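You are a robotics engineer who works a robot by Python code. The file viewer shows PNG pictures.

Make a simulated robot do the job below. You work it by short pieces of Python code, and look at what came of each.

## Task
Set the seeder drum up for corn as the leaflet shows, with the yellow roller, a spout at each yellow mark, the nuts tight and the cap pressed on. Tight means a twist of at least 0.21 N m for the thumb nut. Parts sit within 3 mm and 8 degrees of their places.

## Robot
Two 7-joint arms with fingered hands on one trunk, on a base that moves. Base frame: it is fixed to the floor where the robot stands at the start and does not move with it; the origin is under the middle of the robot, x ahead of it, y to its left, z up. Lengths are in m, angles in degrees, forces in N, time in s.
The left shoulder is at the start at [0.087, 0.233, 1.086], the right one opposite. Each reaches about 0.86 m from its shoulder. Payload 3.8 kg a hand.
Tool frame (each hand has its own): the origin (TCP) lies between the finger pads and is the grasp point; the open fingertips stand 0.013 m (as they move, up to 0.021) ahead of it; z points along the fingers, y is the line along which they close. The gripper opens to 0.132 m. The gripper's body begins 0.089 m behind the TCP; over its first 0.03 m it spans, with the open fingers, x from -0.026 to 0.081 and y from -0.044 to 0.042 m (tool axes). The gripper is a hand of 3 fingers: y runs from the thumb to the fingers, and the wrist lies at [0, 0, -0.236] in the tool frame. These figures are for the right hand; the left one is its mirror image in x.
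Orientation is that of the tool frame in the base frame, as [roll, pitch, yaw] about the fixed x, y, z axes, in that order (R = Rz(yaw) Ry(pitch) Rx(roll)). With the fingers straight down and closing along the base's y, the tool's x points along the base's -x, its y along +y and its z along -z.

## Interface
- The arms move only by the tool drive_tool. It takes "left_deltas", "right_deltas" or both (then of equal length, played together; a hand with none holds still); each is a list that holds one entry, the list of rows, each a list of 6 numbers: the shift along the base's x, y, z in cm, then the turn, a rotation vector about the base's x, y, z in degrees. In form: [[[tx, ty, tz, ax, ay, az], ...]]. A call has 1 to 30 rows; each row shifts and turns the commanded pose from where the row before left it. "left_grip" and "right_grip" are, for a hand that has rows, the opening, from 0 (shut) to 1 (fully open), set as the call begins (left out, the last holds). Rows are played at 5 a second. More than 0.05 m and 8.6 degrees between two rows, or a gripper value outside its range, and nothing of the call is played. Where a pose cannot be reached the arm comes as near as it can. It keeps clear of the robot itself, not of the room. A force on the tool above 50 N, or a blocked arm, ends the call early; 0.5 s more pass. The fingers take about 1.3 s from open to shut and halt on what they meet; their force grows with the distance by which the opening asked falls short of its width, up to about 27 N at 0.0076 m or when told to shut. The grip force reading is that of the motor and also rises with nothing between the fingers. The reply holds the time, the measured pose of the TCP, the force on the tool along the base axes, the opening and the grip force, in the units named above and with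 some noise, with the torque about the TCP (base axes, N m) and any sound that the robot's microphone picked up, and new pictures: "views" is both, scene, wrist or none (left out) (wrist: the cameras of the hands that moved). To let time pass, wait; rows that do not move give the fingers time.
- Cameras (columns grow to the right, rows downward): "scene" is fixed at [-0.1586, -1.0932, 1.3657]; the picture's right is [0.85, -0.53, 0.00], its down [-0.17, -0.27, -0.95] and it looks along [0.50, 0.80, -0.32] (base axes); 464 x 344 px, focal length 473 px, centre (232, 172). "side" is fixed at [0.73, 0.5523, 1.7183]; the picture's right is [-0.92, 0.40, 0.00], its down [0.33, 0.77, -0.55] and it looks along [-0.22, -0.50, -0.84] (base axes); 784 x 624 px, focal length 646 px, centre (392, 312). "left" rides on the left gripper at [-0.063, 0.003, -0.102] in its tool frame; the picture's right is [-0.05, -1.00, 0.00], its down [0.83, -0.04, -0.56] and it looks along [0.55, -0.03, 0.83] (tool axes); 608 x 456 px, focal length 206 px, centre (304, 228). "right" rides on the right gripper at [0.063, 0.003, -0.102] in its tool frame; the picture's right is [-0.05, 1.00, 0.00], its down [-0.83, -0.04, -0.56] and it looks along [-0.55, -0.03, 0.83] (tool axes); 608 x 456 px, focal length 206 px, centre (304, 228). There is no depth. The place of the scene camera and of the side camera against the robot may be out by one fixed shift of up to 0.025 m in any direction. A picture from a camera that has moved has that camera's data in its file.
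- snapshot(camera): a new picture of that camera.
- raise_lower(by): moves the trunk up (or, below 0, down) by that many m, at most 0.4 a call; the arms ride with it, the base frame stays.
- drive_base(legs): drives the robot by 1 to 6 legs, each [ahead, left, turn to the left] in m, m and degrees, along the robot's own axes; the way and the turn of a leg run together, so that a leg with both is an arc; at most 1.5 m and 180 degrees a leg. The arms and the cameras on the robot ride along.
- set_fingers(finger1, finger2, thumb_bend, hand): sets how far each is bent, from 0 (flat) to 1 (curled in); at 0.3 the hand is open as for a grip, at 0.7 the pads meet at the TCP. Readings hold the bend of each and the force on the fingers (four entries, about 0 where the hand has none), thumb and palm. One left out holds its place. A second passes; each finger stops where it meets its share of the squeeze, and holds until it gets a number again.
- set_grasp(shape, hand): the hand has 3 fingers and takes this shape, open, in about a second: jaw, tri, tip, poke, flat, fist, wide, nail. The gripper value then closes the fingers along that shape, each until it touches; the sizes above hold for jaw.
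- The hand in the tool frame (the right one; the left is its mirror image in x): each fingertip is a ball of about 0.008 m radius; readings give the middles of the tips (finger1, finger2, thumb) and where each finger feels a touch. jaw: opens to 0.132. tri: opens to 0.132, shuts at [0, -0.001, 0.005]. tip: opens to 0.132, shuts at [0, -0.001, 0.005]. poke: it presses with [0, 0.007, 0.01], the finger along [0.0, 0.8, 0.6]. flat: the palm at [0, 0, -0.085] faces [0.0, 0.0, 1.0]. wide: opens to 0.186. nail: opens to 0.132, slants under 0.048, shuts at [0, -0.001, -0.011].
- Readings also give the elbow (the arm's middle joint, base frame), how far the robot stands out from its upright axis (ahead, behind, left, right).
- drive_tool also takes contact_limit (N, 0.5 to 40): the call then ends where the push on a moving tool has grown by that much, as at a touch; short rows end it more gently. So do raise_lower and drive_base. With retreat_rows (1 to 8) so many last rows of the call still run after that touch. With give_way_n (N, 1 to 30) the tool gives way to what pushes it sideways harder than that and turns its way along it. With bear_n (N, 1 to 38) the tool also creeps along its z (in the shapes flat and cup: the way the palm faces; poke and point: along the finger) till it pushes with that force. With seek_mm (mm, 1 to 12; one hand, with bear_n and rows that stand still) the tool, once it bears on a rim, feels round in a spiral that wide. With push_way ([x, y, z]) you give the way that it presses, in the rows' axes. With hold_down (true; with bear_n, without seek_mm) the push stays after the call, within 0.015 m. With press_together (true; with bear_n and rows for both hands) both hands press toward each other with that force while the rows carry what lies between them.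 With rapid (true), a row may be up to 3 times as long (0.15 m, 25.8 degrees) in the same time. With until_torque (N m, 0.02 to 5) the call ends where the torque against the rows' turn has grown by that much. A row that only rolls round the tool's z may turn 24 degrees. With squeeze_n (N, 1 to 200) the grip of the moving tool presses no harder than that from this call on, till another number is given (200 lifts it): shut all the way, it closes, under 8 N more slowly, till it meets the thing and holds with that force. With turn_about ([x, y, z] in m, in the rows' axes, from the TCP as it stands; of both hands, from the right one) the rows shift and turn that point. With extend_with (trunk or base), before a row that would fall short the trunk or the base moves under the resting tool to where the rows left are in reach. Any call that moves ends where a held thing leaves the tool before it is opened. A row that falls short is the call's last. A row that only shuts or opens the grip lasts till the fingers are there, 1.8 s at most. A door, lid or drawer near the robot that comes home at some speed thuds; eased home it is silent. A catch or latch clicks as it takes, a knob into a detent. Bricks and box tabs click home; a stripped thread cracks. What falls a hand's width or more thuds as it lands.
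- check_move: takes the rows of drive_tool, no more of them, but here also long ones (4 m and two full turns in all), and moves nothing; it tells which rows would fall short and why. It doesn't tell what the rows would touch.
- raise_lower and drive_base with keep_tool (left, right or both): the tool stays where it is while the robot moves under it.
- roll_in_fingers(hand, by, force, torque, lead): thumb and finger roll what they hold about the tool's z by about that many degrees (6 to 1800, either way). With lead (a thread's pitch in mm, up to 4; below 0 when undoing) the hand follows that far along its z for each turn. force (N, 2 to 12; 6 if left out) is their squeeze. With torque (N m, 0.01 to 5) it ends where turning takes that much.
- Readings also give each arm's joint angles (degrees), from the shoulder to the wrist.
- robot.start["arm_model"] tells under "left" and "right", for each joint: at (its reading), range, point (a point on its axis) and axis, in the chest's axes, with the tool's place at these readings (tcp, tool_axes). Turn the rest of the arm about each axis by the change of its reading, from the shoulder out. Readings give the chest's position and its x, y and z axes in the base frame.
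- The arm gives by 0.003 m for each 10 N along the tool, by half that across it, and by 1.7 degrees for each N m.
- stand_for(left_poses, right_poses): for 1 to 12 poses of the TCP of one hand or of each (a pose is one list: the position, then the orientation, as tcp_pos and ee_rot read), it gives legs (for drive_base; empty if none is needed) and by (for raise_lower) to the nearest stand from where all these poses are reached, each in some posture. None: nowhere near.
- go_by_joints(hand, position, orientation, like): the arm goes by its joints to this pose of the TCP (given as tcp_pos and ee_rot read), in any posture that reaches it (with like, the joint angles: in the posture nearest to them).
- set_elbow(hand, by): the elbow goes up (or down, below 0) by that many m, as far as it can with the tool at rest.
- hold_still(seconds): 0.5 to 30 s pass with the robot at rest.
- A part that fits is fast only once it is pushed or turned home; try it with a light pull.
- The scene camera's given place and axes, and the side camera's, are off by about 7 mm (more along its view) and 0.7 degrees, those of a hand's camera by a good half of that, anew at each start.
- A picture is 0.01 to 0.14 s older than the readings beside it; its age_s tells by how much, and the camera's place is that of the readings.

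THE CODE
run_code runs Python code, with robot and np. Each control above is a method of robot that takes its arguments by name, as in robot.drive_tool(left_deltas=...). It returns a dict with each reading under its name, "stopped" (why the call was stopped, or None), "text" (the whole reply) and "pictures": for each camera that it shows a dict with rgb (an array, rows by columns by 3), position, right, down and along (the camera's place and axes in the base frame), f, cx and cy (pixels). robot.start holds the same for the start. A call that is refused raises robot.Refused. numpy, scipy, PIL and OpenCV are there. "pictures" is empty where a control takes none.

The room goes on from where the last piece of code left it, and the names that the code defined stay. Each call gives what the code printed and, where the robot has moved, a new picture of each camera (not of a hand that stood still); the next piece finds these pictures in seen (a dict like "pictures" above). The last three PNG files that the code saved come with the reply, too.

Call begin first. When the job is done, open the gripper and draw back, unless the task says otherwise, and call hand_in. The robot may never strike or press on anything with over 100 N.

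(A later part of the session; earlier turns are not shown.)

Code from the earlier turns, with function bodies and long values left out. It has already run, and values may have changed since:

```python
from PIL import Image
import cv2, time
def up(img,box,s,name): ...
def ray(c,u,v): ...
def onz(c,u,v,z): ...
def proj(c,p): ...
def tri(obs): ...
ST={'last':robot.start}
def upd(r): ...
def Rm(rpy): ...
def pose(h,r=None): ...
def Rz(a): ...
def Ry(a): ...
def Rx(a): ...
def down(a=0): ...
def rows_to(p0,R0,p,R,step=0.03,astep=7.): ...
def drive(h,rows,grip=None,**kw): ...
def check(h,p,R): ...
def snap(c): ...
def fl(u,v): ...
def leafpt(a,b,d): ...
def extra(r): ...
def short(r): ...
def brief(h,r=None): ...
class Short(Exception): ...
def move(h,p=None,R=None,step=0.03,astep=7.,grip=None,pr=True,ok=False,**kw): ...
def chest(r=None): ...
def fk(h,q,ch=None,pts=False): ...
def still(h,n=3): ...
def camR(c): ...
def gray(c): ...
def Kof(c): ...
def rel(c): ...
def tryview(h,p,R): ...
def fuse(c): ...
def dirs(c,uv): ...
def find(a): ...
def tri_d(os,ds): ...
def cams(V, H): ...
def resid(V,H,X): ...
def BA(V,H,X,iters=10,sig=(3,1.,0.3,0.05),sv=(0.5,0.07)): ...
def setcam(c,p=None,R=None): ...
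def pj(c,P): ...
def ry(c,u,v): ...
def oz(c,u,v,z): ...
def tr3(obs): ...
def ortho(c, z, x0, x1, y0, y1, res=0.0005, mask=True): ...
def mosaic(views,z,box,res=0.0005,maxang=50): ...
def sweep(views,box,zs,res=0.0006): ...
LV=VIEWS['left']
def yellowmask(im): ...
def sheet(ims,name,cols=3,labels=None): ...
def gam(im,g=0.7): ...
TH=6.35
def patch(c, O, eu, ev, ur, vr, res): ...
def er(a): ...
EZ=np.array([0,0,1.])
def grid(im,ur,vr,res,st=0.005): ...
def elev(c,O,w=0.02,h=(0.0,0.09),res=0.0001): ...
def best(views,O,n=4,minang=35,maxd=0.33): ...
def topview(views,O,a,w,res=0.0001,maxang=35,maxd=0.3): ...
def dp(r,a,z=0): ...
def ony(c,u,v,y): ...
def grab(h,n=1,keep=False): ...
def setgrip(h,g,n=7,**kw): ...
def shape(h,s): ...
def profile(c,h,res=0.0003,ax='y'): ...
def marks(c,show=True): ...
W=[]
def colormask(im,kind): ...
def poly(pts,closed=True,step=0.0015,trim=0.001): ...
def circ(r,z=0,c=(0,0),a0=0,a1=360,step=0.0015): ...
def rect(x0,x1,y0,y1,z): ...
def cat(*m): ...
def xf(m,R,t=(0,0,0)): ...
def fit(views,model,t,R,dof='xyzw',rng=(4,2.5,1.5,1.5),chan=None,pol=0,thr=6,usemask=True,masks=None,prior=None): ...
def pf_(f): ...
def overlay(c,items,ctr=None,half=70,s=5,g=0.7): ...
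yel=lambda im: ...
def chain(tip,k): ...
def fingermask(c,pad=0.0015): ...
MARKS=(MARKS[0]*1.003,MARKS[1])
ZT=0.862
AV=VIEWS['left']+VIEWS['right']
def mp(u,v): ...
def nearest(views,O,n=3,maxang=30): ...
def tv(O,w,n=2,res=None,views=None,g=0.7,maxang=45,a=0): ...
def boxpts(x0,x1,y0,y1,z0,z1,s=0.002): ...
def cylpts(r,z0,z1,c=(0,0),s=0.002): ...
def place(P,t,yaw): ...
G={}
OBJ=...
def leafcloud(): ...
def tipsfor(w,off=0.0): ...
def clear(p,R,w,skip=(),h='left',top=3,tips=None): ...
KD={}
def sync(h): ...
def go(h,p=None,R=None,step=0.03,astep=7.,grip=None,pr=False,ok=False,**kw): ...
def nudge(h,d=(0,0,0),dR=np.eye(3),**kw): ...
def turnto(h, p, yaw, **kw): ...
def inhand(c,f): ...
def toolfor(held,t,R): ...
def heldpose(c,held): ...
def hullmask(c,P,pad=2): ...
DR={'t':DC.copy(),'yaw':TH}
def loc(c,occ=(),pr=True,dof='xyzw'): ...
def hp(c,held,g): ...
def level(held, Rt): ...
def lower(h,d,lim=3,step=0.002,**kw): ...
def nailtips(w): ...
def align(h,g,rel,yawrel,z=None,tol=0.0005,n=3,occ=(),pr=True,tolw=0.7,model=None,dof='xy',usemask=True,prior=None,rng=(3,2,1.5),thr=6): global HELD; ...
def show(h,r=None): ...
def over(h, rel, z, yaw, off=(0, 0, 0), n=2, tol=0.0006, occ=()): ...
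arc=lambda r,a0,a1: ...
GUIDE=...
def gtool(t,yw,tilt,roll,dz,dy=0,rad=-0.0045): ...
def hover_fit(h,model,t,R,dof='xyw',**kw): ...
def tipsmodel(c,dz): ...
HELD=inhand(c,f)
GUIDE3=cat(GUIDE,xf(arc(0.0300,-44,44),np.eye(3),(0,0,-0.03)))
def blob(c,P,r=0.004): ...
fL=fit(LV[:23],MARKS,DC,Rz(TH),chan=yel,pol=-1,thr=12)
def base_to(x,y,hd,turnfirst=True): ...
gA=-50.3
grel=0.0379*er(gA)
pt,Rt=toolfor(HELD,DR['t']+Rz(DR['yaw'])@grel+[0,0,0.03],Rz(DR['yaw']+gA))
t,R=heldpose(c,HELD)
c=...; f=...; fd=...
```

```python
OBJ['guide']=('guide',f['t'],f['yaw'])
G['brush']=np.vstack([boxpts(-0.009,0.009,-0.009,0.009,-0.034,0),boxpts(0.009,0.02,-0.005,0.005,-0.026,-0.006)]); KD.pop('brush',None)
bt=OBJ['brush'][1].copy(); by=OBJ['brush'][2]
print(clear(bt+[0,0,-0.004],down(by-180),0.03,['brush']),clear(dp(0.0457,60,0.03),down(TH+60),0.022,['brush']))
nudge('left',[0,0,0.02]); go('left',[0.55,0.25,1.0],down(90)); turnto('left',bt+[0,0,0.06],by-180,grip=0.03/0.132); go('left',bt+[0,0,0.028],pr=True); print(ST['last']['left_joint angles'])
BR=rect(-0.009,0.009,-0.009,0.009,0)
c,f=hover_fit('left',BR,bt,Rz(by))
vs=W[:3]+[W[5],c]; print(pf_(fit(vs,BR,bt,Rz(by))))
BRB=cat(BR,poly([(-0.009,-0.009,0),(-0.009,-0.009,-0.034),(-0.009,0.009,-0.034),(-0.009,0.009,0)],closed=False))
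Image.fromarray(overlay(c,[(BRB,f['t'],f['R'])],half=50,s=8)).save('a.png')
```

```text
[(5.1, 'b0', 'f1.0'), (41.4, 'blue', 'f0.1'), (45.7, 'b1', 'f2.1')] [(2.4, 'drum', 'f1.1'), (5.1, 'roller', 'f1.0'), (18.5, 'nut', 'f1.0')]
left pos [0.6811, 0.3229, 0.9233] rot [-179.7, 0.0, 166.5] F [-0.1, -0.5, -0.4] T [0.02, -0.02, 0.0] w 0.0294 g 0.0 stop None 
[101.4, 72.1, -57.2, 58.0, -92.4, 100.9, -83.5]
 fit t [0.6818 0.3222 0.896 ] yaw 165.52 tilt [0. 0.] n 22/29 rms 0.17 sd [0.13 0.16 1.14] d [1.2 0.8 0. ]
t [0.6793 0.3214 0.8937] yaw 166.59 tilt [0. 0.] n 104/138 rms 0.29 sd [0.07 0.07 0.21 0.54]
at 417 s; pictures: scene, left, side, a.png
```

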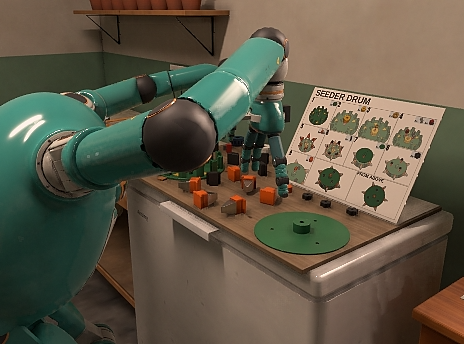

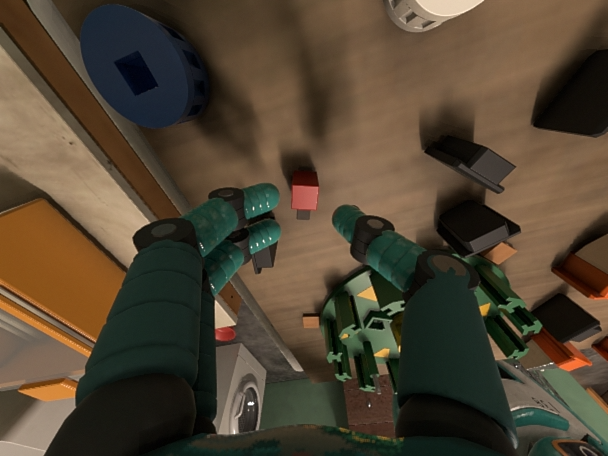

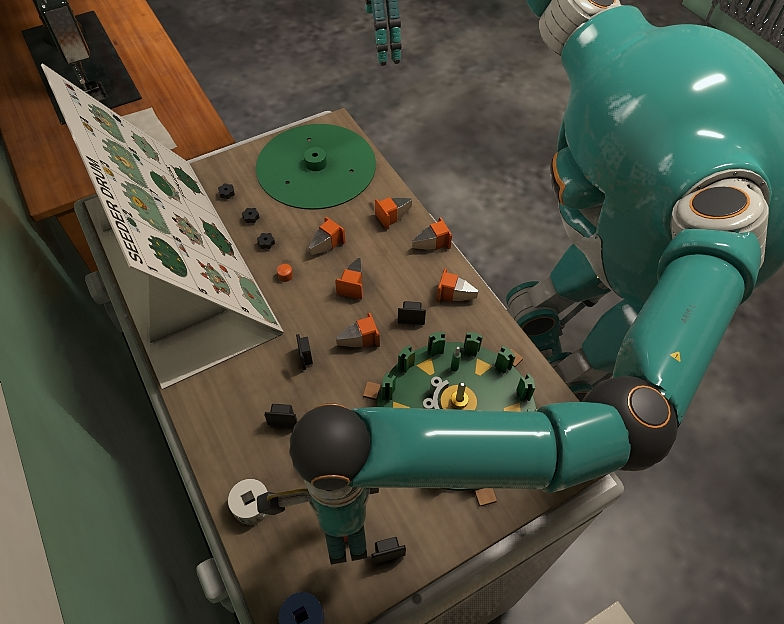

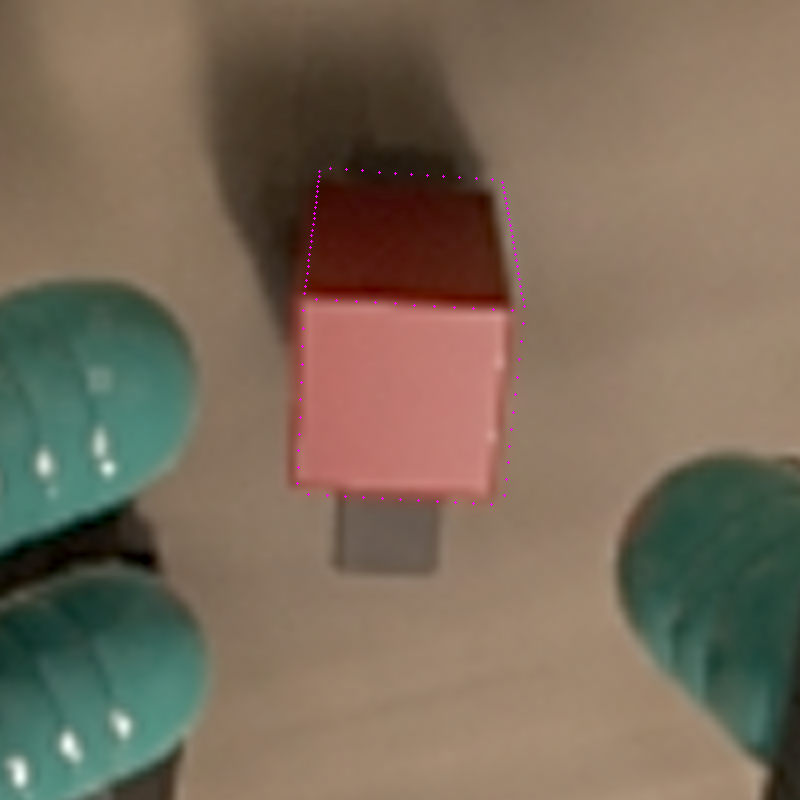

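```python
from scipy.spatial import ConvexHull
def cbox(x0,x1,y0,y1,z0,z1,ch=0.0):
    V_=[]
    for x,sx in ((x0,1),(x1,-1)):
        for y,sy in ((y0,1),(y1,-1)):
            for z,sz in ((z0,1),(z1,-1)):
                V_+=[(x,y+sy*ch,z+sz*ch),(x+sx*ch,y,z+sz*ch),(x+sx*ch,y+sy*ch,z)] if ch else [(x,y,z)]
    return np.array(V_)
def sil(c,Vs,t,R,step=0.001):
    if not isinstance(Vs,list): Vs=[Vs]
    hs=[]
    for V_ in Vs:
        uv=pj(c,V_@R.T+t); h_=ConvexHull(uv); hs.append((V_[h_.vertices],uv[h_.vertices].astype(np.float32)))
    P=[];T=[]
    for i,(V_,uv) in enumerate(hs):
        for k in range(len(V_)):
            a,b=V_[k],V_[(k+1)%len(V_)];L=np.linalg.norm(b-a)
            if L<0.0025: continue
            Lp=np.linalg.norm(uv[k]-uv[(k+1)%len(V_)])
            for s in np.linspace(0.0008,L-0.0008,max(1,int(Lp/1.5))):
                q=a+(b-a)*s/L; u=pj(c,R@q+t)
                if any(cv2.pointPolygonTest(h2[1],(float(u[0]),float(u[1])),True)>-1.5 for j,h2 in enumerate(hs) if j!=i): continue
                P.append(q);T.append((b-a)/L)
    return np.array(P),np.array(T)   # normal points inward, so pol=+1 for a channel that is high inside
red=lambda im:(im[...,0]-im[...,1])/(im[...,0]+im[...,1]+20)*255
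BRV=cbox(-0.009,0.009,-0.009,0.009,-0.032,0,0.0007)
t0=np.array([0.6793,0.3214,0.894])
for v in vs:
    M=sil(v,BRV,t0,Rz(166.5)); f=fit([v],M,t0,Rz(166.5),dof='xyw',chan=red,pol=1,thr=8); print(pf_(f))
Image.fromarray(overlay(c,[(M,f['t'],f['R'])],half=50,s=8)).save('a.png')
```

```text
t [0.6807 0.3216 0.894 ] yaw 168.80 tilt [0. 0.] n 48/64 rms 0.29 sd [0.15 0.11 1.23]
t [0.678  0.3207 0.894 ] yaw 167.33 tilt [0. 0.] n 48/56 rms 0.22 sd [0.07 0.07 0.71]
t [0.6783 0.3202 0.894 ] yaw 167.36 tilt [0. 0.] n 65/71 rms 0.26 sd [0.08 0.08 0.86]
t [0.6783 0.321  0.894 ] yaw 167.22 tilt [0. 0.] n 60/74 rms 0.37 sd [0.15 0.12 0.98]
t [0.6809 0.3235 0.894 ] yaw 164.58 tilt [0. 0.] n 48/76 rms 0.33 sd [0.14 0.1  0.89]
at 417 s; pictures: a.png
```

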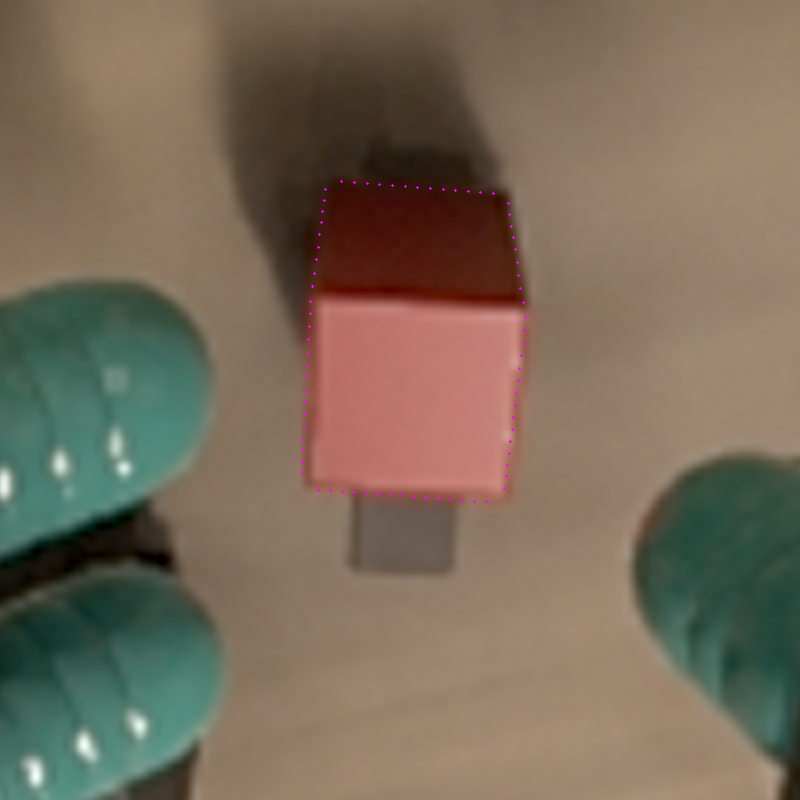

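```python
def silfit(views,Vs,t,R,dof='xyw',chan=red,pol=1,thr=8,it=2,extra_=None,**kw):
    for i in range(it):
        M=sil(views[-1],Vs,t,R)
        if extra_ is not None: M=cat(M,extra_)
        f=fit(views,M,t,R,dof=dof,chan=chan,pol=pol,thr=thr,**kw); t,R=f['t'],f['R']
    f['M']=M; return f
c0=c; Rg=down(f['yaw']-180)
def brushgrasp(f): return np.r_[f['t'][:2],0.890]-down(f['yaw']-180)@[0,0.0,0]
nudge('left',brushgrasp(f)-c['pf']+[0,0,0.014],Rg@c['Rf'].T,step=0.008)
c=grab('left'); f=silfit([c],BRV,f['t'],f['R']); print(pf_(f))
nudge('left',brushgrasp(f)-c['pf'],step=0.003,contact_limit=3); show('left')
c=grab('left'); f=silfit([c],BRV,f['t'],f['R']); print(pf_(f),inhand(c,f)[0])
for H_ in (0.030,0.031,0.032):
    for hw in (0.0085,0.00875,0.009):
        ff=silfit([c],cbox(-hw,hw,-hw,hw,-H_,0,0.0007),np.r_[f['t'][:2],ZT+H_],f['R']); print(H_,hw,pf_(ff))
Image.fromarray(overlay(c,[(f['M'],f['t'],f['R'])],half=50,s=8)).save('a.png')
```

```text
t [0.6809 0.3221 0.894 ] yaw 166.43 tilt [0. 0.] n 77/88 rms 0.40 sd [0.12 0.08 0.69]
z 0.8908 yaw -15.4 F [-0.5, 0.2, 0.3] T [0.02, -0.02, 0.01] w 0.0294 g 0.0 q7 -84.4  
t [0.6811 0.3224 0.894 ] yaw 165.48 tilt [0. 0.] n 83/96 rms 0.40 sd [0.09 0.07 0.61] [-0.0011 -0.0001 -0.0034]
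0.03 0.0085 t [0.6818 0.323  0.892 ] yaw 166.09 tilt [0. 0.] n 40/45 rms 0.23 sd [0.11 0.08 0.84]
0.03 0.00875 t [0.6815 0.3228 0.892 ] yaw 165.73 tilt [0. 0.] n 41/58 rms 0.27 sd [0.12 0.08 0.84]
0.03 0.009 t [0.6812 0.3225 0.892 ] yaw 164.95 tilt [0. 0.] n 54/74 rms 0.24 sd [0.12 0.08 0.72]
0.031 0.0085 t [0.6818 0.3229 0.893 ] yaw 166.00 tilt [0. 0.] n 41/46 rms 0.25 sd [0.11 0.08 0.83]
0.031 0.00875 t [0.6815 0.3227 0.893 ] yaw 165.72 tilt [0. 0.] n 41/61 rms 0.25 sd [0.12 0.08 0.82]
0.031 0.009 t [0.6811 0.3225 0.893 ] yaw 165.26 tilt [0. 0.] n 56/86 rms 0.23 sd [0.11 0.07 0.7 ]
0.032 0.0085 t [0.6817 0.3228 0.894 ] yaw 165.92 tilt [0. 0.] n 40/51 rms 0.23 sd [0.11 0.08 0.83]
0.032 0.00875 t [0.6814 0.3226 0.894 ] yaw 165.68 tilt [0. 0.] n 45/77 rms 0.32 sd [0.12 0.08 0.78]
0.032 0.009 t [0.6811 0.3224 0.894 ] yaw 165.48 tilt [0. 0.] n 83/96 rms 0.40 sd [0.09 0.07 0.61]
at 420 s; pictures: scene, left, side, a.png
```

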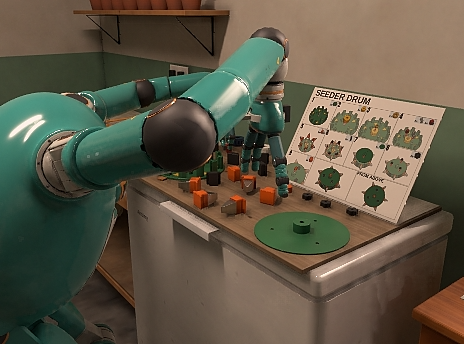

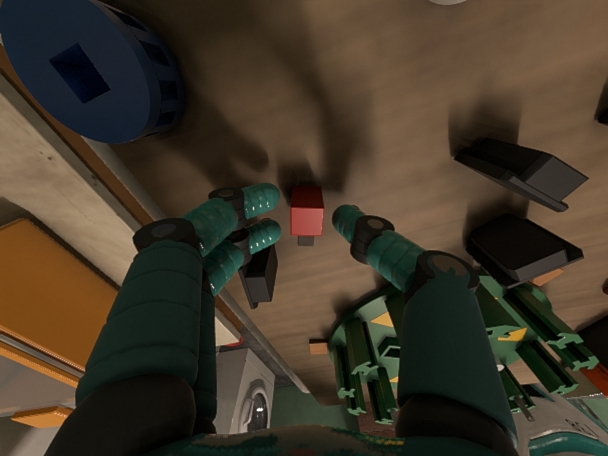

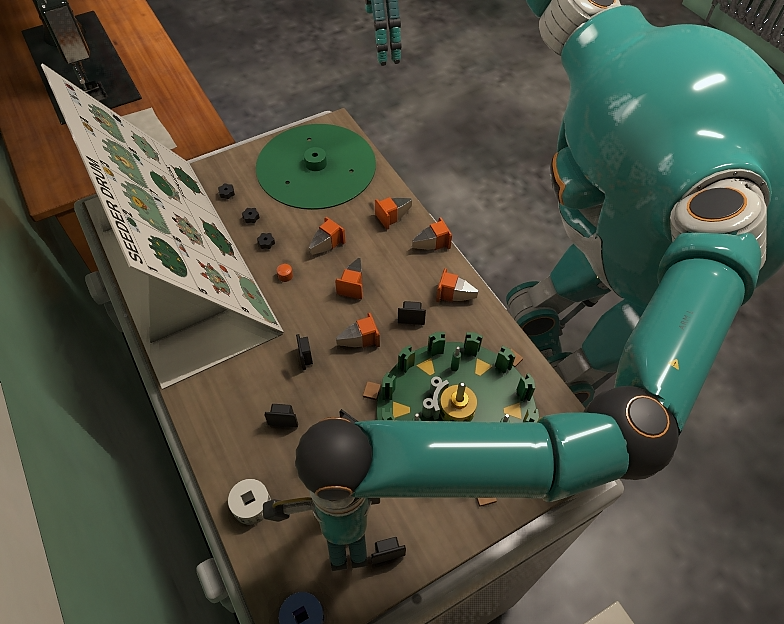

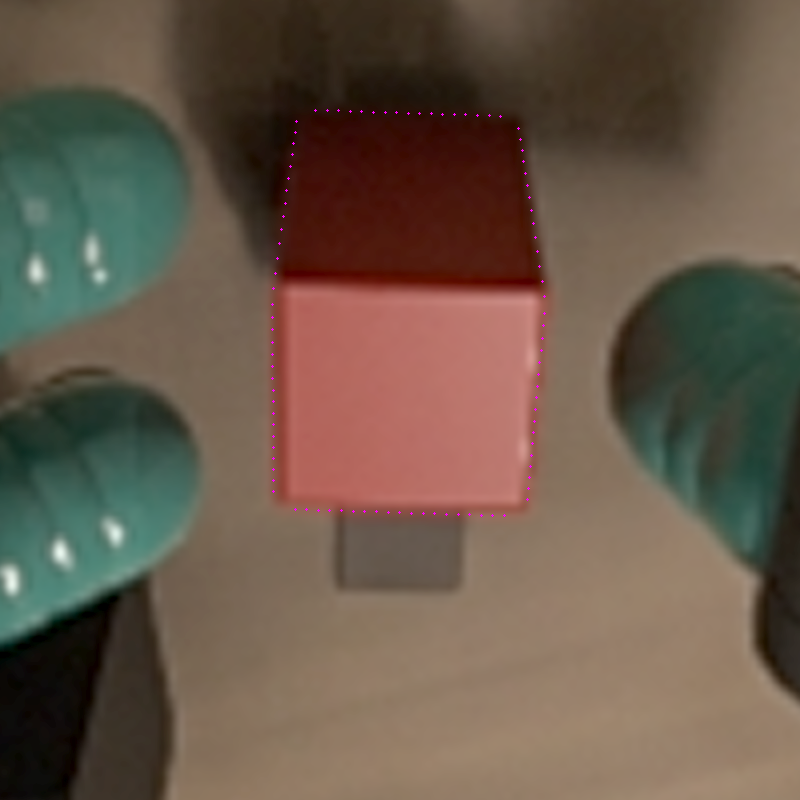

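```python
nudge('left',c['Rf']@[-0.001,0,0]+[0,0,-0.001])
r=drive('left',[[0]*6]*6,0.0,squeeze_n=7); show('left'); print(r.get('left_touch'),r['left_fingertips'],r['left_finger forces'])
c=grab('left'); f=silfit([c],BRV,f['t'],f['R'],usemask=False); print(pf_(f),inhand(c,f)[0]); HELD=inhand(c,f); im0=overlay(c,[(f['M'],f['t'],f['R'])],half=40,s=8)
nudge('left',[0,0,0.045],step=0.008); show('left')
c=grab('left'); t,R=heldpose(c,HELD); f=silfit([c],BRV,t,R,usemask=False); print(pf_(f),inhand(c,f)[0])
sheet([im0,overlay(c,[(f['M'],f['t'],f['R'])],half=40,s=8)],'a.png',2)
```

```text
z 0.8899 yaw -15.4 F [0.07, -0.05, 0.1] T [-0.03, 0.02, 0.02] w 0.014 g 6.6 q7 -84.6  
[[-0.0093, 0.009, 0.0053], [0.0094, 0.0086, 0.005], [0.0003, -0.0089, 0.0043]] [[-0.0117, 0.0133, 0.0048], [0.0123, 0.015, 0.0046], [0.0, -0.016, 0.004]] [3.1, 3.1, 0.0, 0.0, 6.3, 0.0]
t [0.6804 0.3224 0.894 ] yaw 166.06 tilt [0. 0.] n 62/78 rms 0.48 sd [0.13 0.1  0.86] [ 0.001  -0.0003 -0.0045]
z 0.9340 yaw -15.4 F [0.7, 0.4, 0.0] T [0.02, 0.03, -0.02] w 0.014 g 6.8 q7 -85.4  
t [0.6797 0.322  0.938 ] yaw 165.33 tilt [-0.   0.1] n 62/80 rms 0.33 sd [0.09 0.1  0.77] [ 0.0012 -0.0002 -0.0045]
at 425 s; pictures: scene, left, side, a.png
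```

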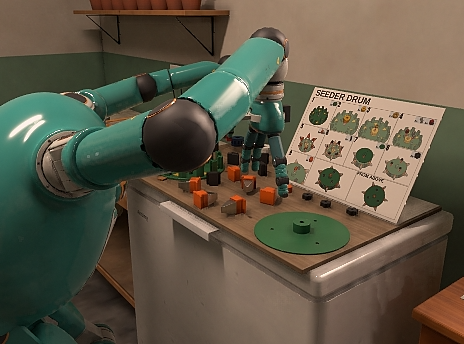

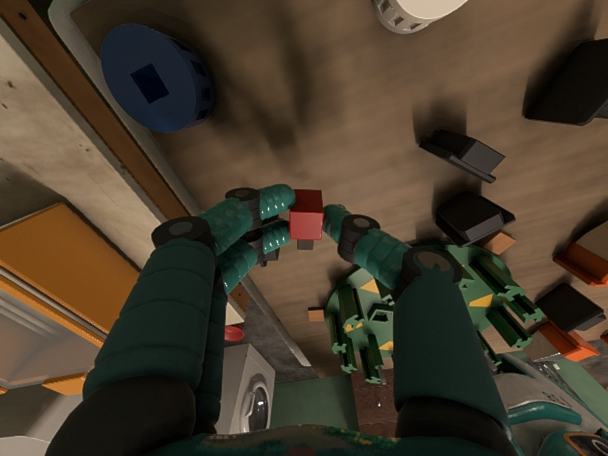

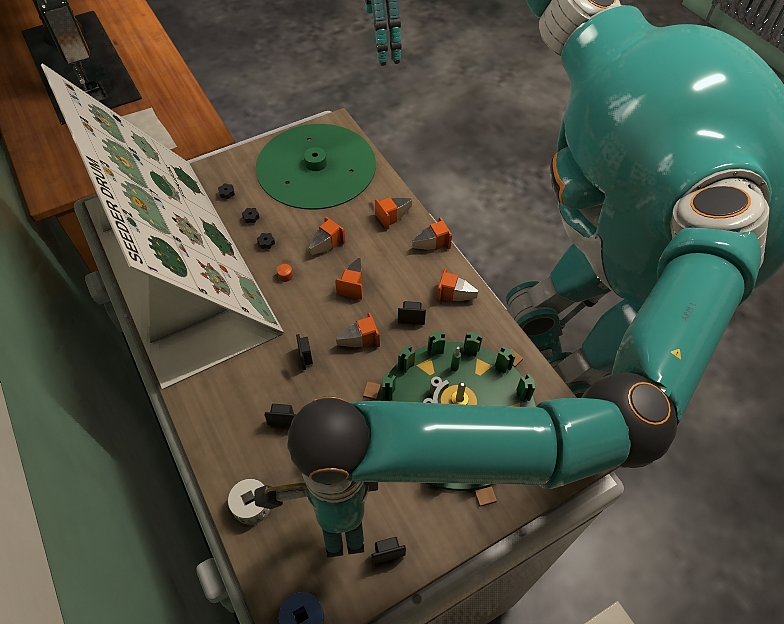

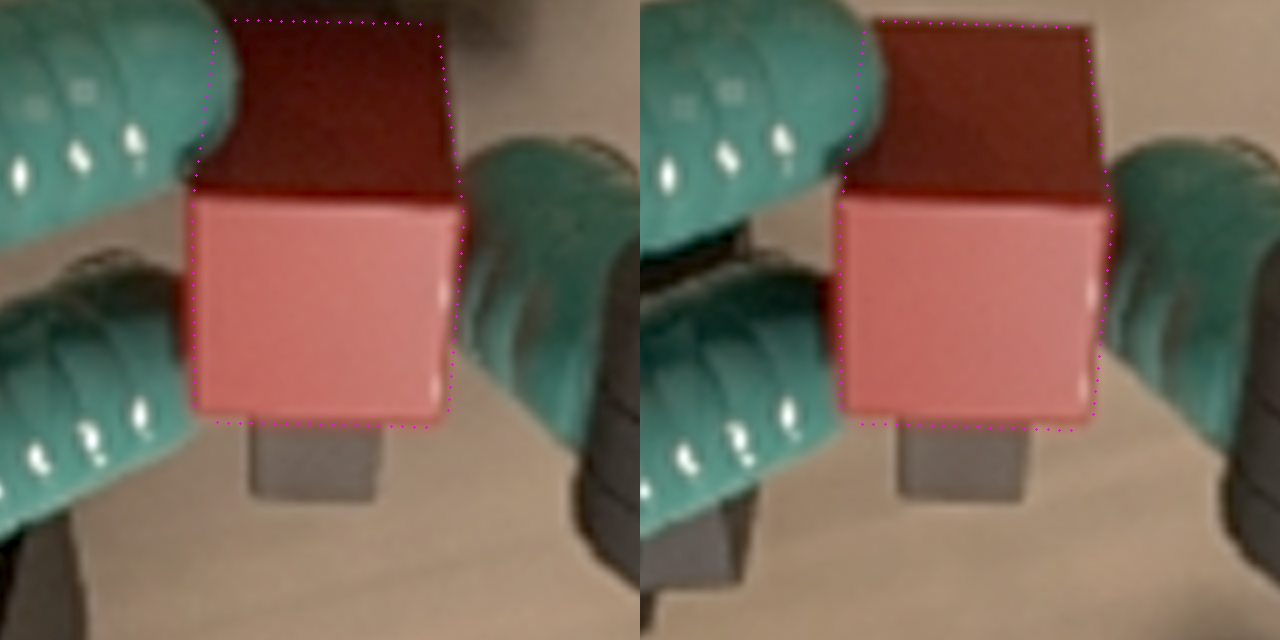

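```python
HELD=(np.array([0.0005,-0.0002,-0.0045]),HELD[1])
POCK=xf(cat(poly([(-0.01,0.0097,0),(0.0095,0.0097,0),(0.0095,-0.0097,0),(-0.01,-0.0097,0)],closed=False),poly([(-0.0125,0.0122,0),(0.012,0.0122,0),(0.012,-0.0122,0),(-0.0125,-0.0122,0)],closed=False)),np.eye(3))
fp=fit(LV[:23],POCK,dp(0.046,60,0.009),Rz(TH+60)); print(pf_(fp),Rz(-60)@fL['R'].T@(fp['t']-fL['t'])*1000)
brel=0.0477*er(60)
pt,Rt=toolfor(HELD,DR['t']+Rz(DR['yaw'])@brel+[0,0,0.032],Rz(DR['yaw']+240))
nudge('left',[0,0,0.06]); go('left',pt+[0,0,0.09],Rt); go('left',pt+[0,0,0.036],Rt,step=0.015,pr=True)
c,fd,e=align('left','brush',brel,240,n=2,tol=0.0007)
r=lower('left',0.023,lim=3,step=0.002); show('left')
brel=0.0458*er(60)
c,fd,e=align('left','brush',brel,240,n=3)
t,R=heldpose(c,HELD); f=silfit([c],BRV,t,R,usemask=False); print(pf_(f),inhand(c,f)[0])
Image.fromarray(overlay(c,[(sil(c,BRV,t,R),t,R),(POCK,fd['t']+fd['R']@(0.046*er(60))+[0,0,0.009],fd['R']@Rz(60))],ctr=(305,205),half=50,s=9)).save('a.png')
```

```text
t [0.4965 0.2684 0.8788] yaw 66.49 tilt [0. 0.] n 1074/1152 rms 0.24 sd [0.03 0.04 0.07 0.19] [46.203  -0.0822  8.7884]
left pos [0.4973, 0.271, 0.9325] rot [179.9, 0.2, -115.1] F [0.4, -0.4, -0.6] T [0.03, -0.03, 0.02] w 0.0146 g 7.0 stop None {'left_touch': [[-0.0093, 0.0086, 0.0047], [0.0089, 0.0082, 0.0044], [-0.0002, -0.0097, 0.0038]]}
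 align e [0.1 0.7 0. ] rot [ 0.1  0.1 -0.1] h 67.3 drum [ 0.1  0.6 -0.2] 6.35 211 F [0.16, 0.06, -0.15] held [ 0.5 -0.2 -4.5] 
 align e [-0.4 -0.2  0. ] rot [ 0.1  0.1 -0.1] h 67.4 drum [ 0.3  0.1 -0.4] 6.29 208 F [-0.24, -0.09, 0.03] held [ 0.5 -0.2 -4.5] 
z 0.9094 yaw 64.9 F [0.5, 0.2, -0.1] T [0.0, 0.0, 0.01] w 0.0139 g 7.2 q7 27.3  
 align e [-0.6 -2.1  0. ] rot [ 0.1  0.  -0. ] h 44.3 drum [-0.5  1.  -0.2] 6.35 171 F [0.0, 0.07, -0.36] held [ 0.5 -0.2 -4.5] 
 align e [-0.1 -1.2  0. ] rot [ 0.1  0.1 -0. ] h 44.4 drum [-0.1  0.3 -0.2] 6.28 181 F [-0.19, -0.24, 0.08] held [ 0.5 -0.2 -4.5] 
 align e [0.4 0.4 0. ] rot [ 0.1  0.  -0.1] h 45.1 drum [ 0.2 -0.2 -0.4] 6.32 186 F [0.04, 0.26, 0.06] held [ 0.5 -0.2 -4.5] 
 align e [0.4 0.3 0. ] rot [ 0.1  0.1 -0. ] h 44.1 drum [-0.2 -0.4  0.3] 6.34 190 F [0.34, -0.11, -0.04] held [ 0.5 -0.2 -4.5] 
t [0.4959 0.2671 0.9144] yaw -113.05 tilt [-0.1  0.1] n 57/70 rms 0.32 sd [0.09 0.12 0.79] [ 0.0004 -0.0008 -0.0045]
at 438 s; pictures: scene, left, side, a.png
```

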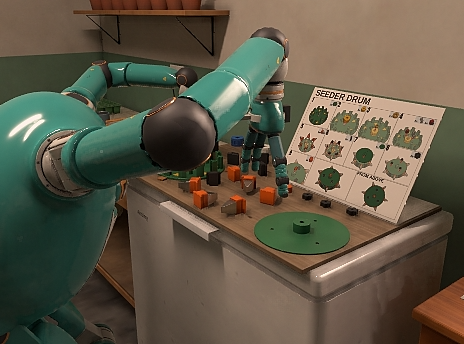

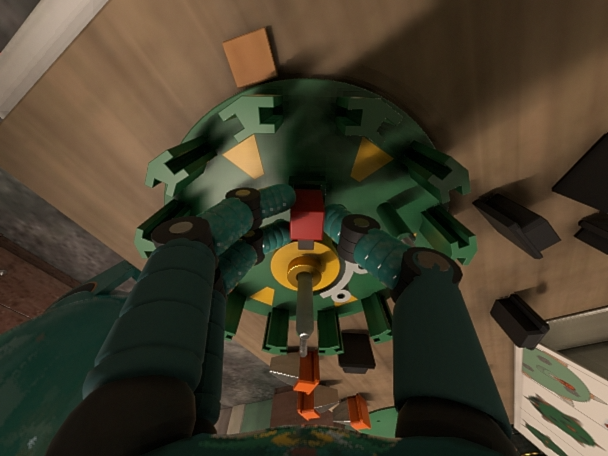

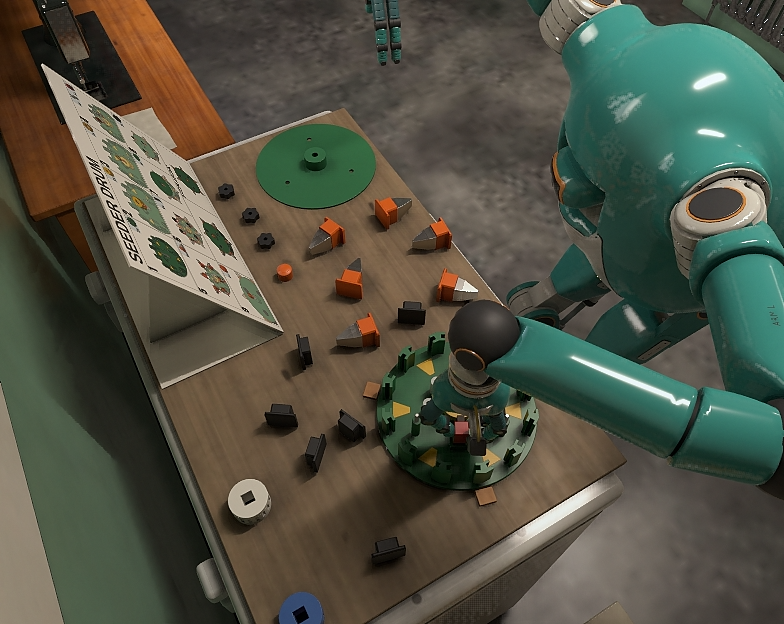

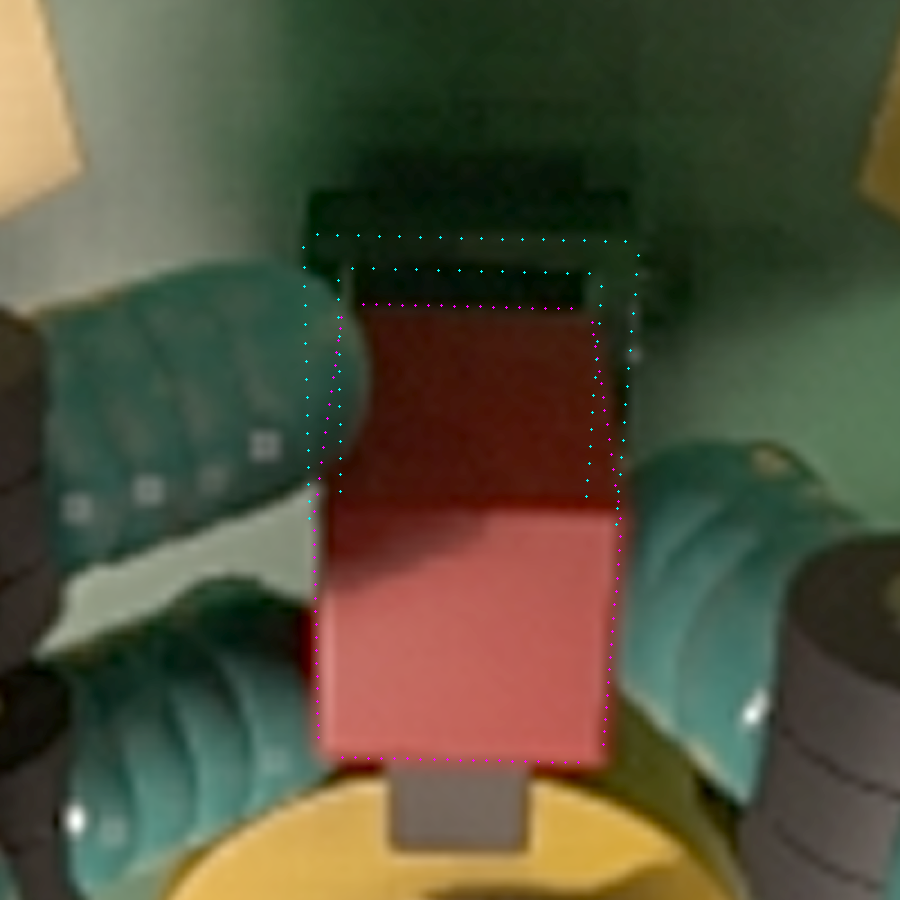

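```python
HELD=inhand(c,f); brel=0.046*er(60)
c,fd,e=align('left','brush',brel,240,n=2,tol=0.0004)
r=lower('left',0.015,lim=3,step=0.001); show('left')
c,fd,e=align('left','brush',brel,240,n=0)
t,R=heldpose(c,HELD); f=silfit([c],BRV,t,R,usemask=False); print(pf_(f),inhand(c,f)[0])
Image.fromarray(overlay(c,[(sil(c,BRV,t,R),t,R),(POCK,fd['t']+fd['R']@(0.046*er(60))+[0,0,0.009],fd['R']@Rz(60))],ctr=(305,205),half=50,s=9,g=0.55)).save('a.png')
```

```text
align e [-0.1  0.8  0. ] rot [ 0.1  0.1 -0.6] h 44.1 drum [-0.3 -0.4  0.3] 6.33 187 F [0.11, 0.04, 0.1] held [ 0.4 -0.8 -4.5] 
 align e [-1.  -0.5  0. ] rot [-0.2  0.3  0.2] h 43.9 drum [ 0.1 -0.  -0.1] 6.3 186 F [-0.02, -0.24, 0.05] held [ 0.4 -0.8 -4.5] 
 align e [ 0.4 -0.2  0. ] rot [-0.2  0.2  0.2] h 43.8 drum [0.1 0.4 0.2] 6.34 174 F [0.13, -0.17, -0.24] held [ 0.4 -0.8 -4.5] 
left pos [0.4953, 0.2686, 0.8982] rot [179.9, 0.5, -115.9] F [-0.2, -0.1, 1.0] T [0.0, 0.04, 0.02] w 0.0139 g 6.9 stop stopped in row 16 (left hand): the force on the tool changed by as much as was asked; the commanded pose now lies on the row's line, as far along as the tool got {'left_touch': [[-0.0087, 0.0095, 0.0052], [0.0093, 0.0091, 0.0051], [-0.0003, -0.0094, 0.0039]], 'stopped in row 16 (left hand)': "the force on the tool changed by as much as was asked; the commanded pose now lies on the row's line, as far along as the tool got"}
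z 0.8982 yaw 64.1 F [-0.2, -0.1, 1.0] T [0.0, 0.04, 0.02] w 0.0139 g 6.9 q7 27.4 stopped in row 16 (left hand): the force on the tool changed by as much as was asked; the commanded pose now l 
 align e [-0.2  0.3  0. ] rot [-0.3  0.3  0.2] h 31.3 drum [-0.4  0.1  0.1] 6.36 151 F [0.5, 0.28, 1.3] held [ 0.4 -0.8 -4.5] 
t [0.4945 0.2677 0.9014] yaw -120.73 tilt [-0.3 -0.2] n 40/62 rms 0.38 sd [0.12 0.16 1.08] [ 0.0014  0.0002 -0.0045]
at 445 s; pictures: scene, left, side, a.png
```

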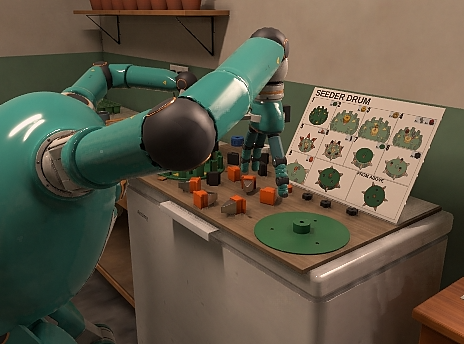

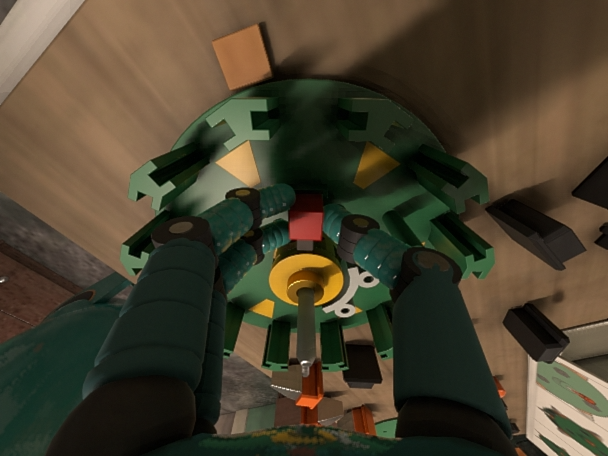

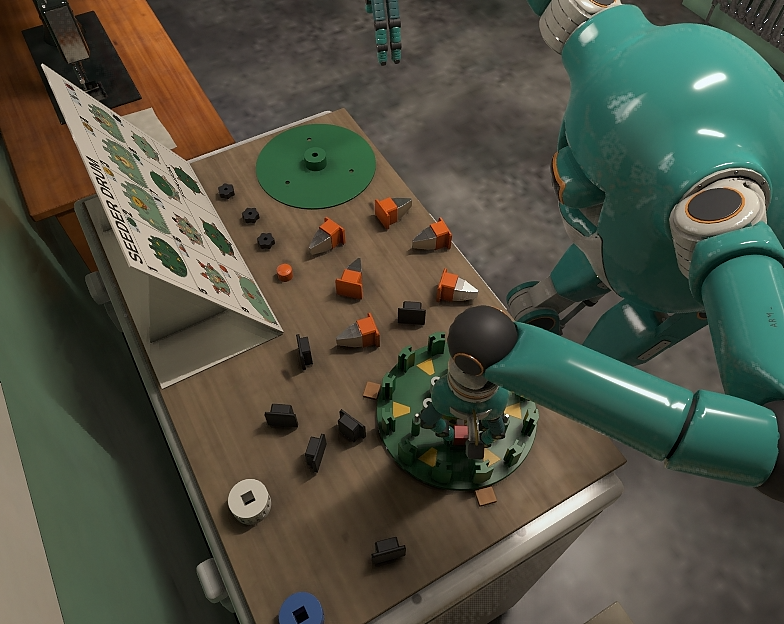

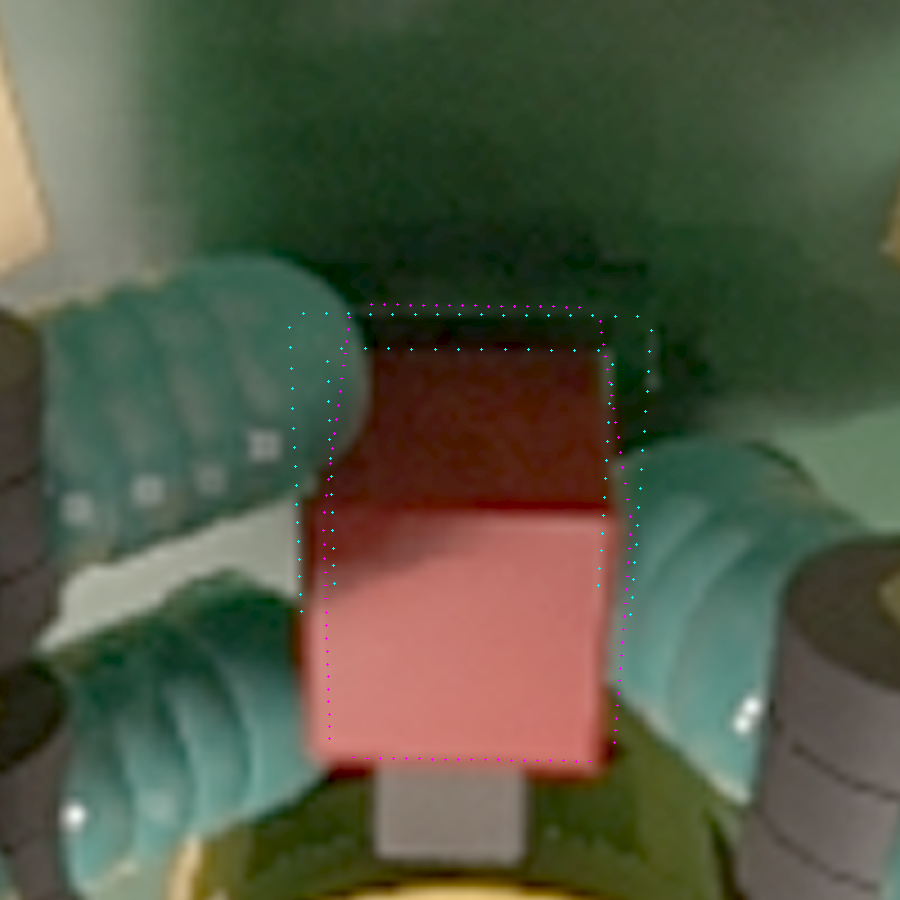

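```python
r=setgrip('left',0.024/0.132,3); show('left')
nudge('left',[0,0,0.03],step=0.005,contact_limit=5); nudge('left',[0,0,0.06],step=0.015)
c=grab('left'); fd=loc(c); f=fit([c],rect(-0.0085,0.0085,-0.0085,0.0085,0),fd['t']+fd['R']@brel+[0,0,0.0315],fd['R']@Rz(240),dof='xyw'); print(pf_(f),Rz(-60)@fd['R'].T@(f['t']-fd['t'])*1000)
OBJ['brush']=('brush',DR['t']+Rz(6.3)@brel+[0,0,0.032],246.3)
SPV=[cbox(-0.002,0.002,-0.0205,0.0205,-0.039,0,0.0007),cbox(0.002,0.022,-0.0135,0.0135,-0.039,0,0.001)]
STOP=cat(poly([(-0.002,-0.02,0),(-0.002,0.02,0)],closed=False),poly([(0.003,0.0128,0),(0.0215,0.0128,0),(0.0215,-0.0128,0),(0.003,-0.0128,0)],closed=False))
ims=[]
for k in range(6):
    g,t,yw=OBJ['s%d'%k]
    L=[]
    for c in AV:
        d=t+er(yw)*0.02-[0,0,0.02]-c['C']; D=np.linalg.norm(d); side=abs(d@er(yw+90))/D
        im,mk=patch(c,t,er(yw),EZ,(-0.015,0.07),(-0.055,0.015),0.003)
        if mk.mean()>0.99 and D<0.33: L.append((side/D**0.5,side,c))
    L.sort(key=lambda a:-a[0]); c=L[0][2]; print(k,L[0][:2])
    im,mk=patch(c,t,er(yw),EZ,(-0.015,0.07),(-0.055,0.015),0.00019); ims.append(grid(gam(im),(-0.015,0.07),(-0.055,0.015),0.00019,0.01))
sheet(ims,'a.png',3)
```

```text
z 0.8979 yaw 64.1 F [-0.06, -0.11, 0.53] T [-0.05, -0.01, 0.0] w 0.0225 g 0.0 q7 27.5  
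 drum d [-0.4  0.5  0. ] yaw 6.33 n 239 / 241 sd [0.07 0.09 0.2  0.05]
t [0.4955 0.2694 0.9015] yaw -114.04 tilt [0. 0.] n 40/44 rms 0.36 sd [0.21 0.17 1.59] [46.5779  0.4406 31.5   ]
0 (np.float64(1.3415239154198872), np.float64(0.7227343951186038))
1 (np.float64(0.7896648560952364), np.float64(0.3981373836210834))
2 (np.float64(1.2421623550613008), np.float64(0.7022591557270457))
3 (np.float64(1.2308584223540338), np.float64(0.6623434706064998))
4 (np.float64(1.0539059928759762), np.float64(0.5307489234600827))
5 (np.float64(0.8449682742546205), np.float64(0.44588228968336485))
at 450 s; pictures: scene, left, side, a.png
```

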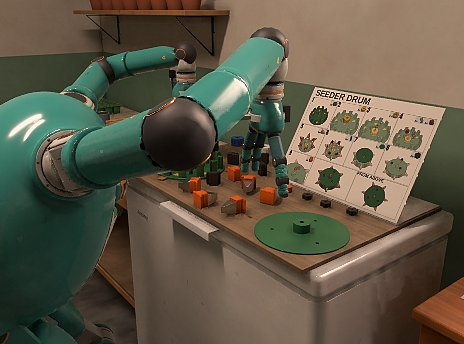

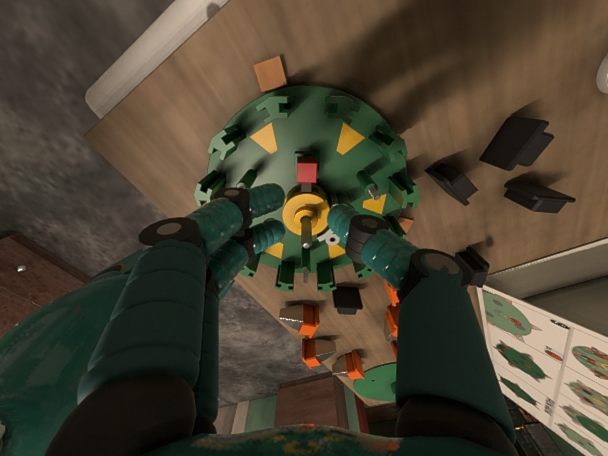

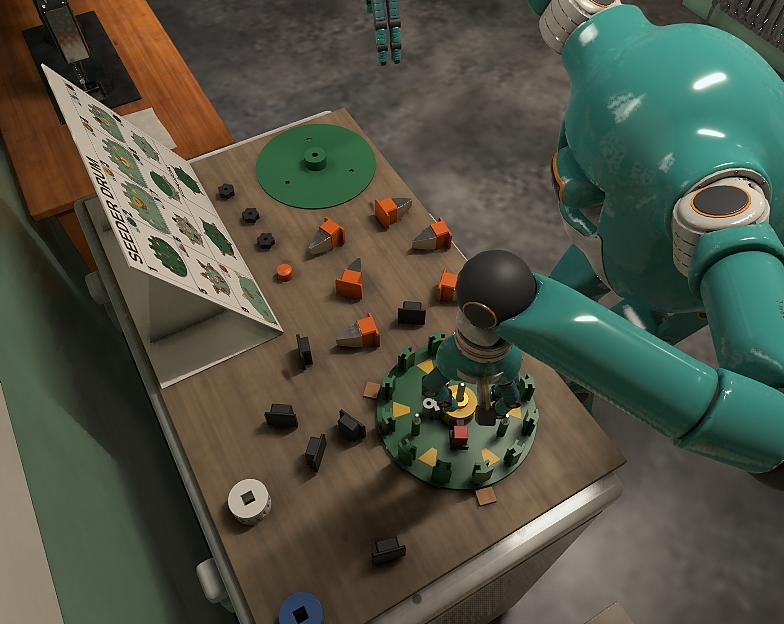

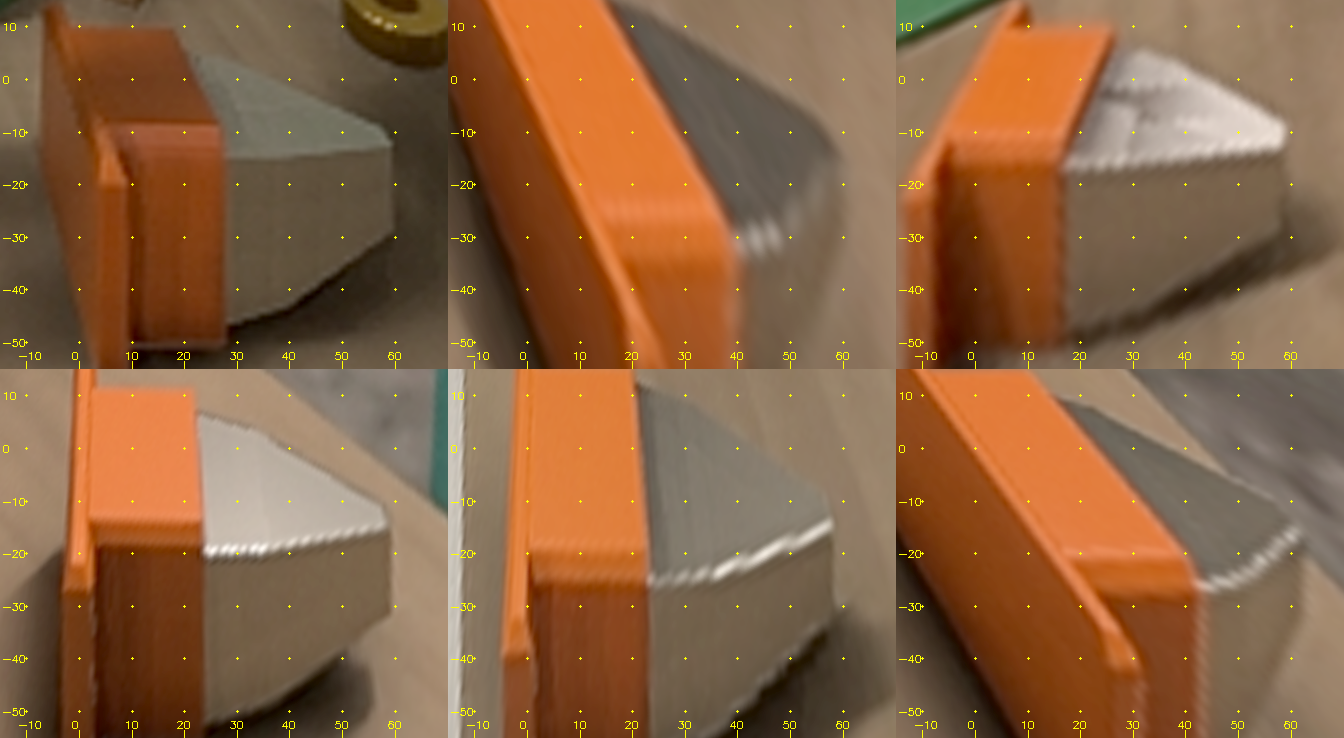

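```python
def prism(prof,x0,x1): return np.array([(x,y,z) for x in (x0,x1) for y,z in prof])
def octa(w,z0,z1,ch): return [(-w+ch,z1),(w-ch,z1),(w,z1-ch),(w,z0+ch),(w-ch,z0),(-w+ch,z0),(-w,z0+ch),(-w,z1-ch)]
def spoutV(H=0.039,pw=0.0205,pt_=0.002,bw=0.0135,bl=0.022): return [np.vstack([prism(octa(pw,-H+0.001,-0.001,0.001),-pt_,pt_),prism(octa(pw-0.001,-H,0,0.001),-pt_+0.001,pt_-0.001)]),prism(octa(bw,-H,0,0.002),0.0,bl)]
BEAK=np.array([(x,s*w,-0.0195+u*hh) for x,w,hh in ((0.022,0.012,0.0165),(0.034,0.0105,0.015),(0.058,0.002,0.0085)) for s in (-1,1) for u in (-1,1)])
org=lambda im:(im[...,0]-0.5*(im[...,1]+im[...,2]))/(im[...,0]+0.5*(im[...,1]+im[...,2])+20)*255
def beakmask(c,t,R):
    m=hullmask(c,BEAK@R.T+t,2); return m
def fit_multi(views,Vs,t,R,dof,chan,pol,thr=10,occ=None,rngs=((5,3),(2,1.5))):
    # per-view outlines, one shared pose
    sols=[]
    for c in views:
        tt,RR=t,R
        for rg in rngs:
            M=sil(c,Vs,tt,RR); f=fit([c],M,tt,RR,dof=dof,chan=chan,pol=pol,thr=thr,rng=rg,masks=None if occ is None else [occ(c,tt,RR)]); tt,RR=f['t'],f['R']
        f['M']=M; sols.append(f)
    return sols
for kw in (dict(),dict(H=0.038),dict(H=0.040),dict(pw=0.020),dict(pw=0.021),dict(bw=0.013),dict(bw=0.014),dict(pt_=0.0023)):
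    tot=0;N=0;rm=[]
    for k in (0,1,2,5):
        g,t,yw=OBJ['s%d'%k]; t=np.r_[t[:2],ZT+kw.get('H',0.039)]
        for f in fit_multi(nearest(AV,t,3,45),spoutV(**kw),t,Rz(yw),'xyw',org,1,occ=beakmask): tot+=f['n'];N+=f['N'];rm.append(f['rms'])
    print(kw,tot,N,np.mean(rm).round(3))
ims=[]
for k in range(6):
    g,t,yw=OBJ['s%d'%k]; vs=nearest(AV,t,4,50); fs=fit_multi(vs,spoutV(),t,Rz(yw),'xyw',org,1,occ=beakmask)
    print(k,[(f['t'][:2].round(4).tolist(),f['yaw']) for f in fs])
    OBJ['s%d'%k]=(g,np.median([f['t'] for f in fs],0),float(np.median([f['yaw'] for f in fs])))
    f=fs[0]; ims.append(overlay(vs[0],[(f['M'],f['t'],f['R']),(sil(vs[0],BEAK,f['t'],f['R']),f['t'],f['R'])],ctr=pj(vs[0],f['t']+f['R']@[0.02,0,-0.02]),half=55,s=4))
sheet(ims,'a.png',3)
```

```text
{} 702 793 0.268
{'H': 0.038} 677 791 0.262
{'H': 0.04} 705 804 0.259
{'pw': 0.02} 657 747 0.238
{'pw': 0.021} 709 804 0.271
{'bw': 0.013} 631 770 0.268
{'bw': 0.014} 698 806 0.257
{'pt_': 0.0023} 705 790 0.265
0 [([0.5366, 0.0633], -3.39), ([0.5365, 0.0634], -1.94), ([0.5365, 0.0642], -3.86), ([0.5372, 0.0642], -3.38)]
1 [([0.5422, -0.0226], -128.35), ([0.5443, -0.0203], -128.58), ([0.5432, -0.0206], -128.05), ([0.5449, -0.0201], -129.29)]
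2 [([0.5217, -0.1446], 26.49), ([0.5234, -0.1405], 25.44), ([0.5223, -0.1436], 25.68), ([0.5214, -0.1436], 26.06)]
3 [([0.408, 0.0277], 135.84), ([0.4082, 0.028], 136.06), ([0.4078, 0.0288], 139.53), ([0.4066, 0.0289], 140.57)]
4 [([0.3559, -0.0646], -0.38), ([0.3554, -0.065], -0.14), ([0.3559, -0.0646], -0.31), ([0.3553, -0.0658], 1.01)]
5 [([0.4375, -0.1444], -174.01), ([0.4367, -0.1439], -171.97), ([0.4373, -0.1448], -173.93), ([0.4372, -0.1444], -173.66)]
at 450 s; pictures: a.png
```

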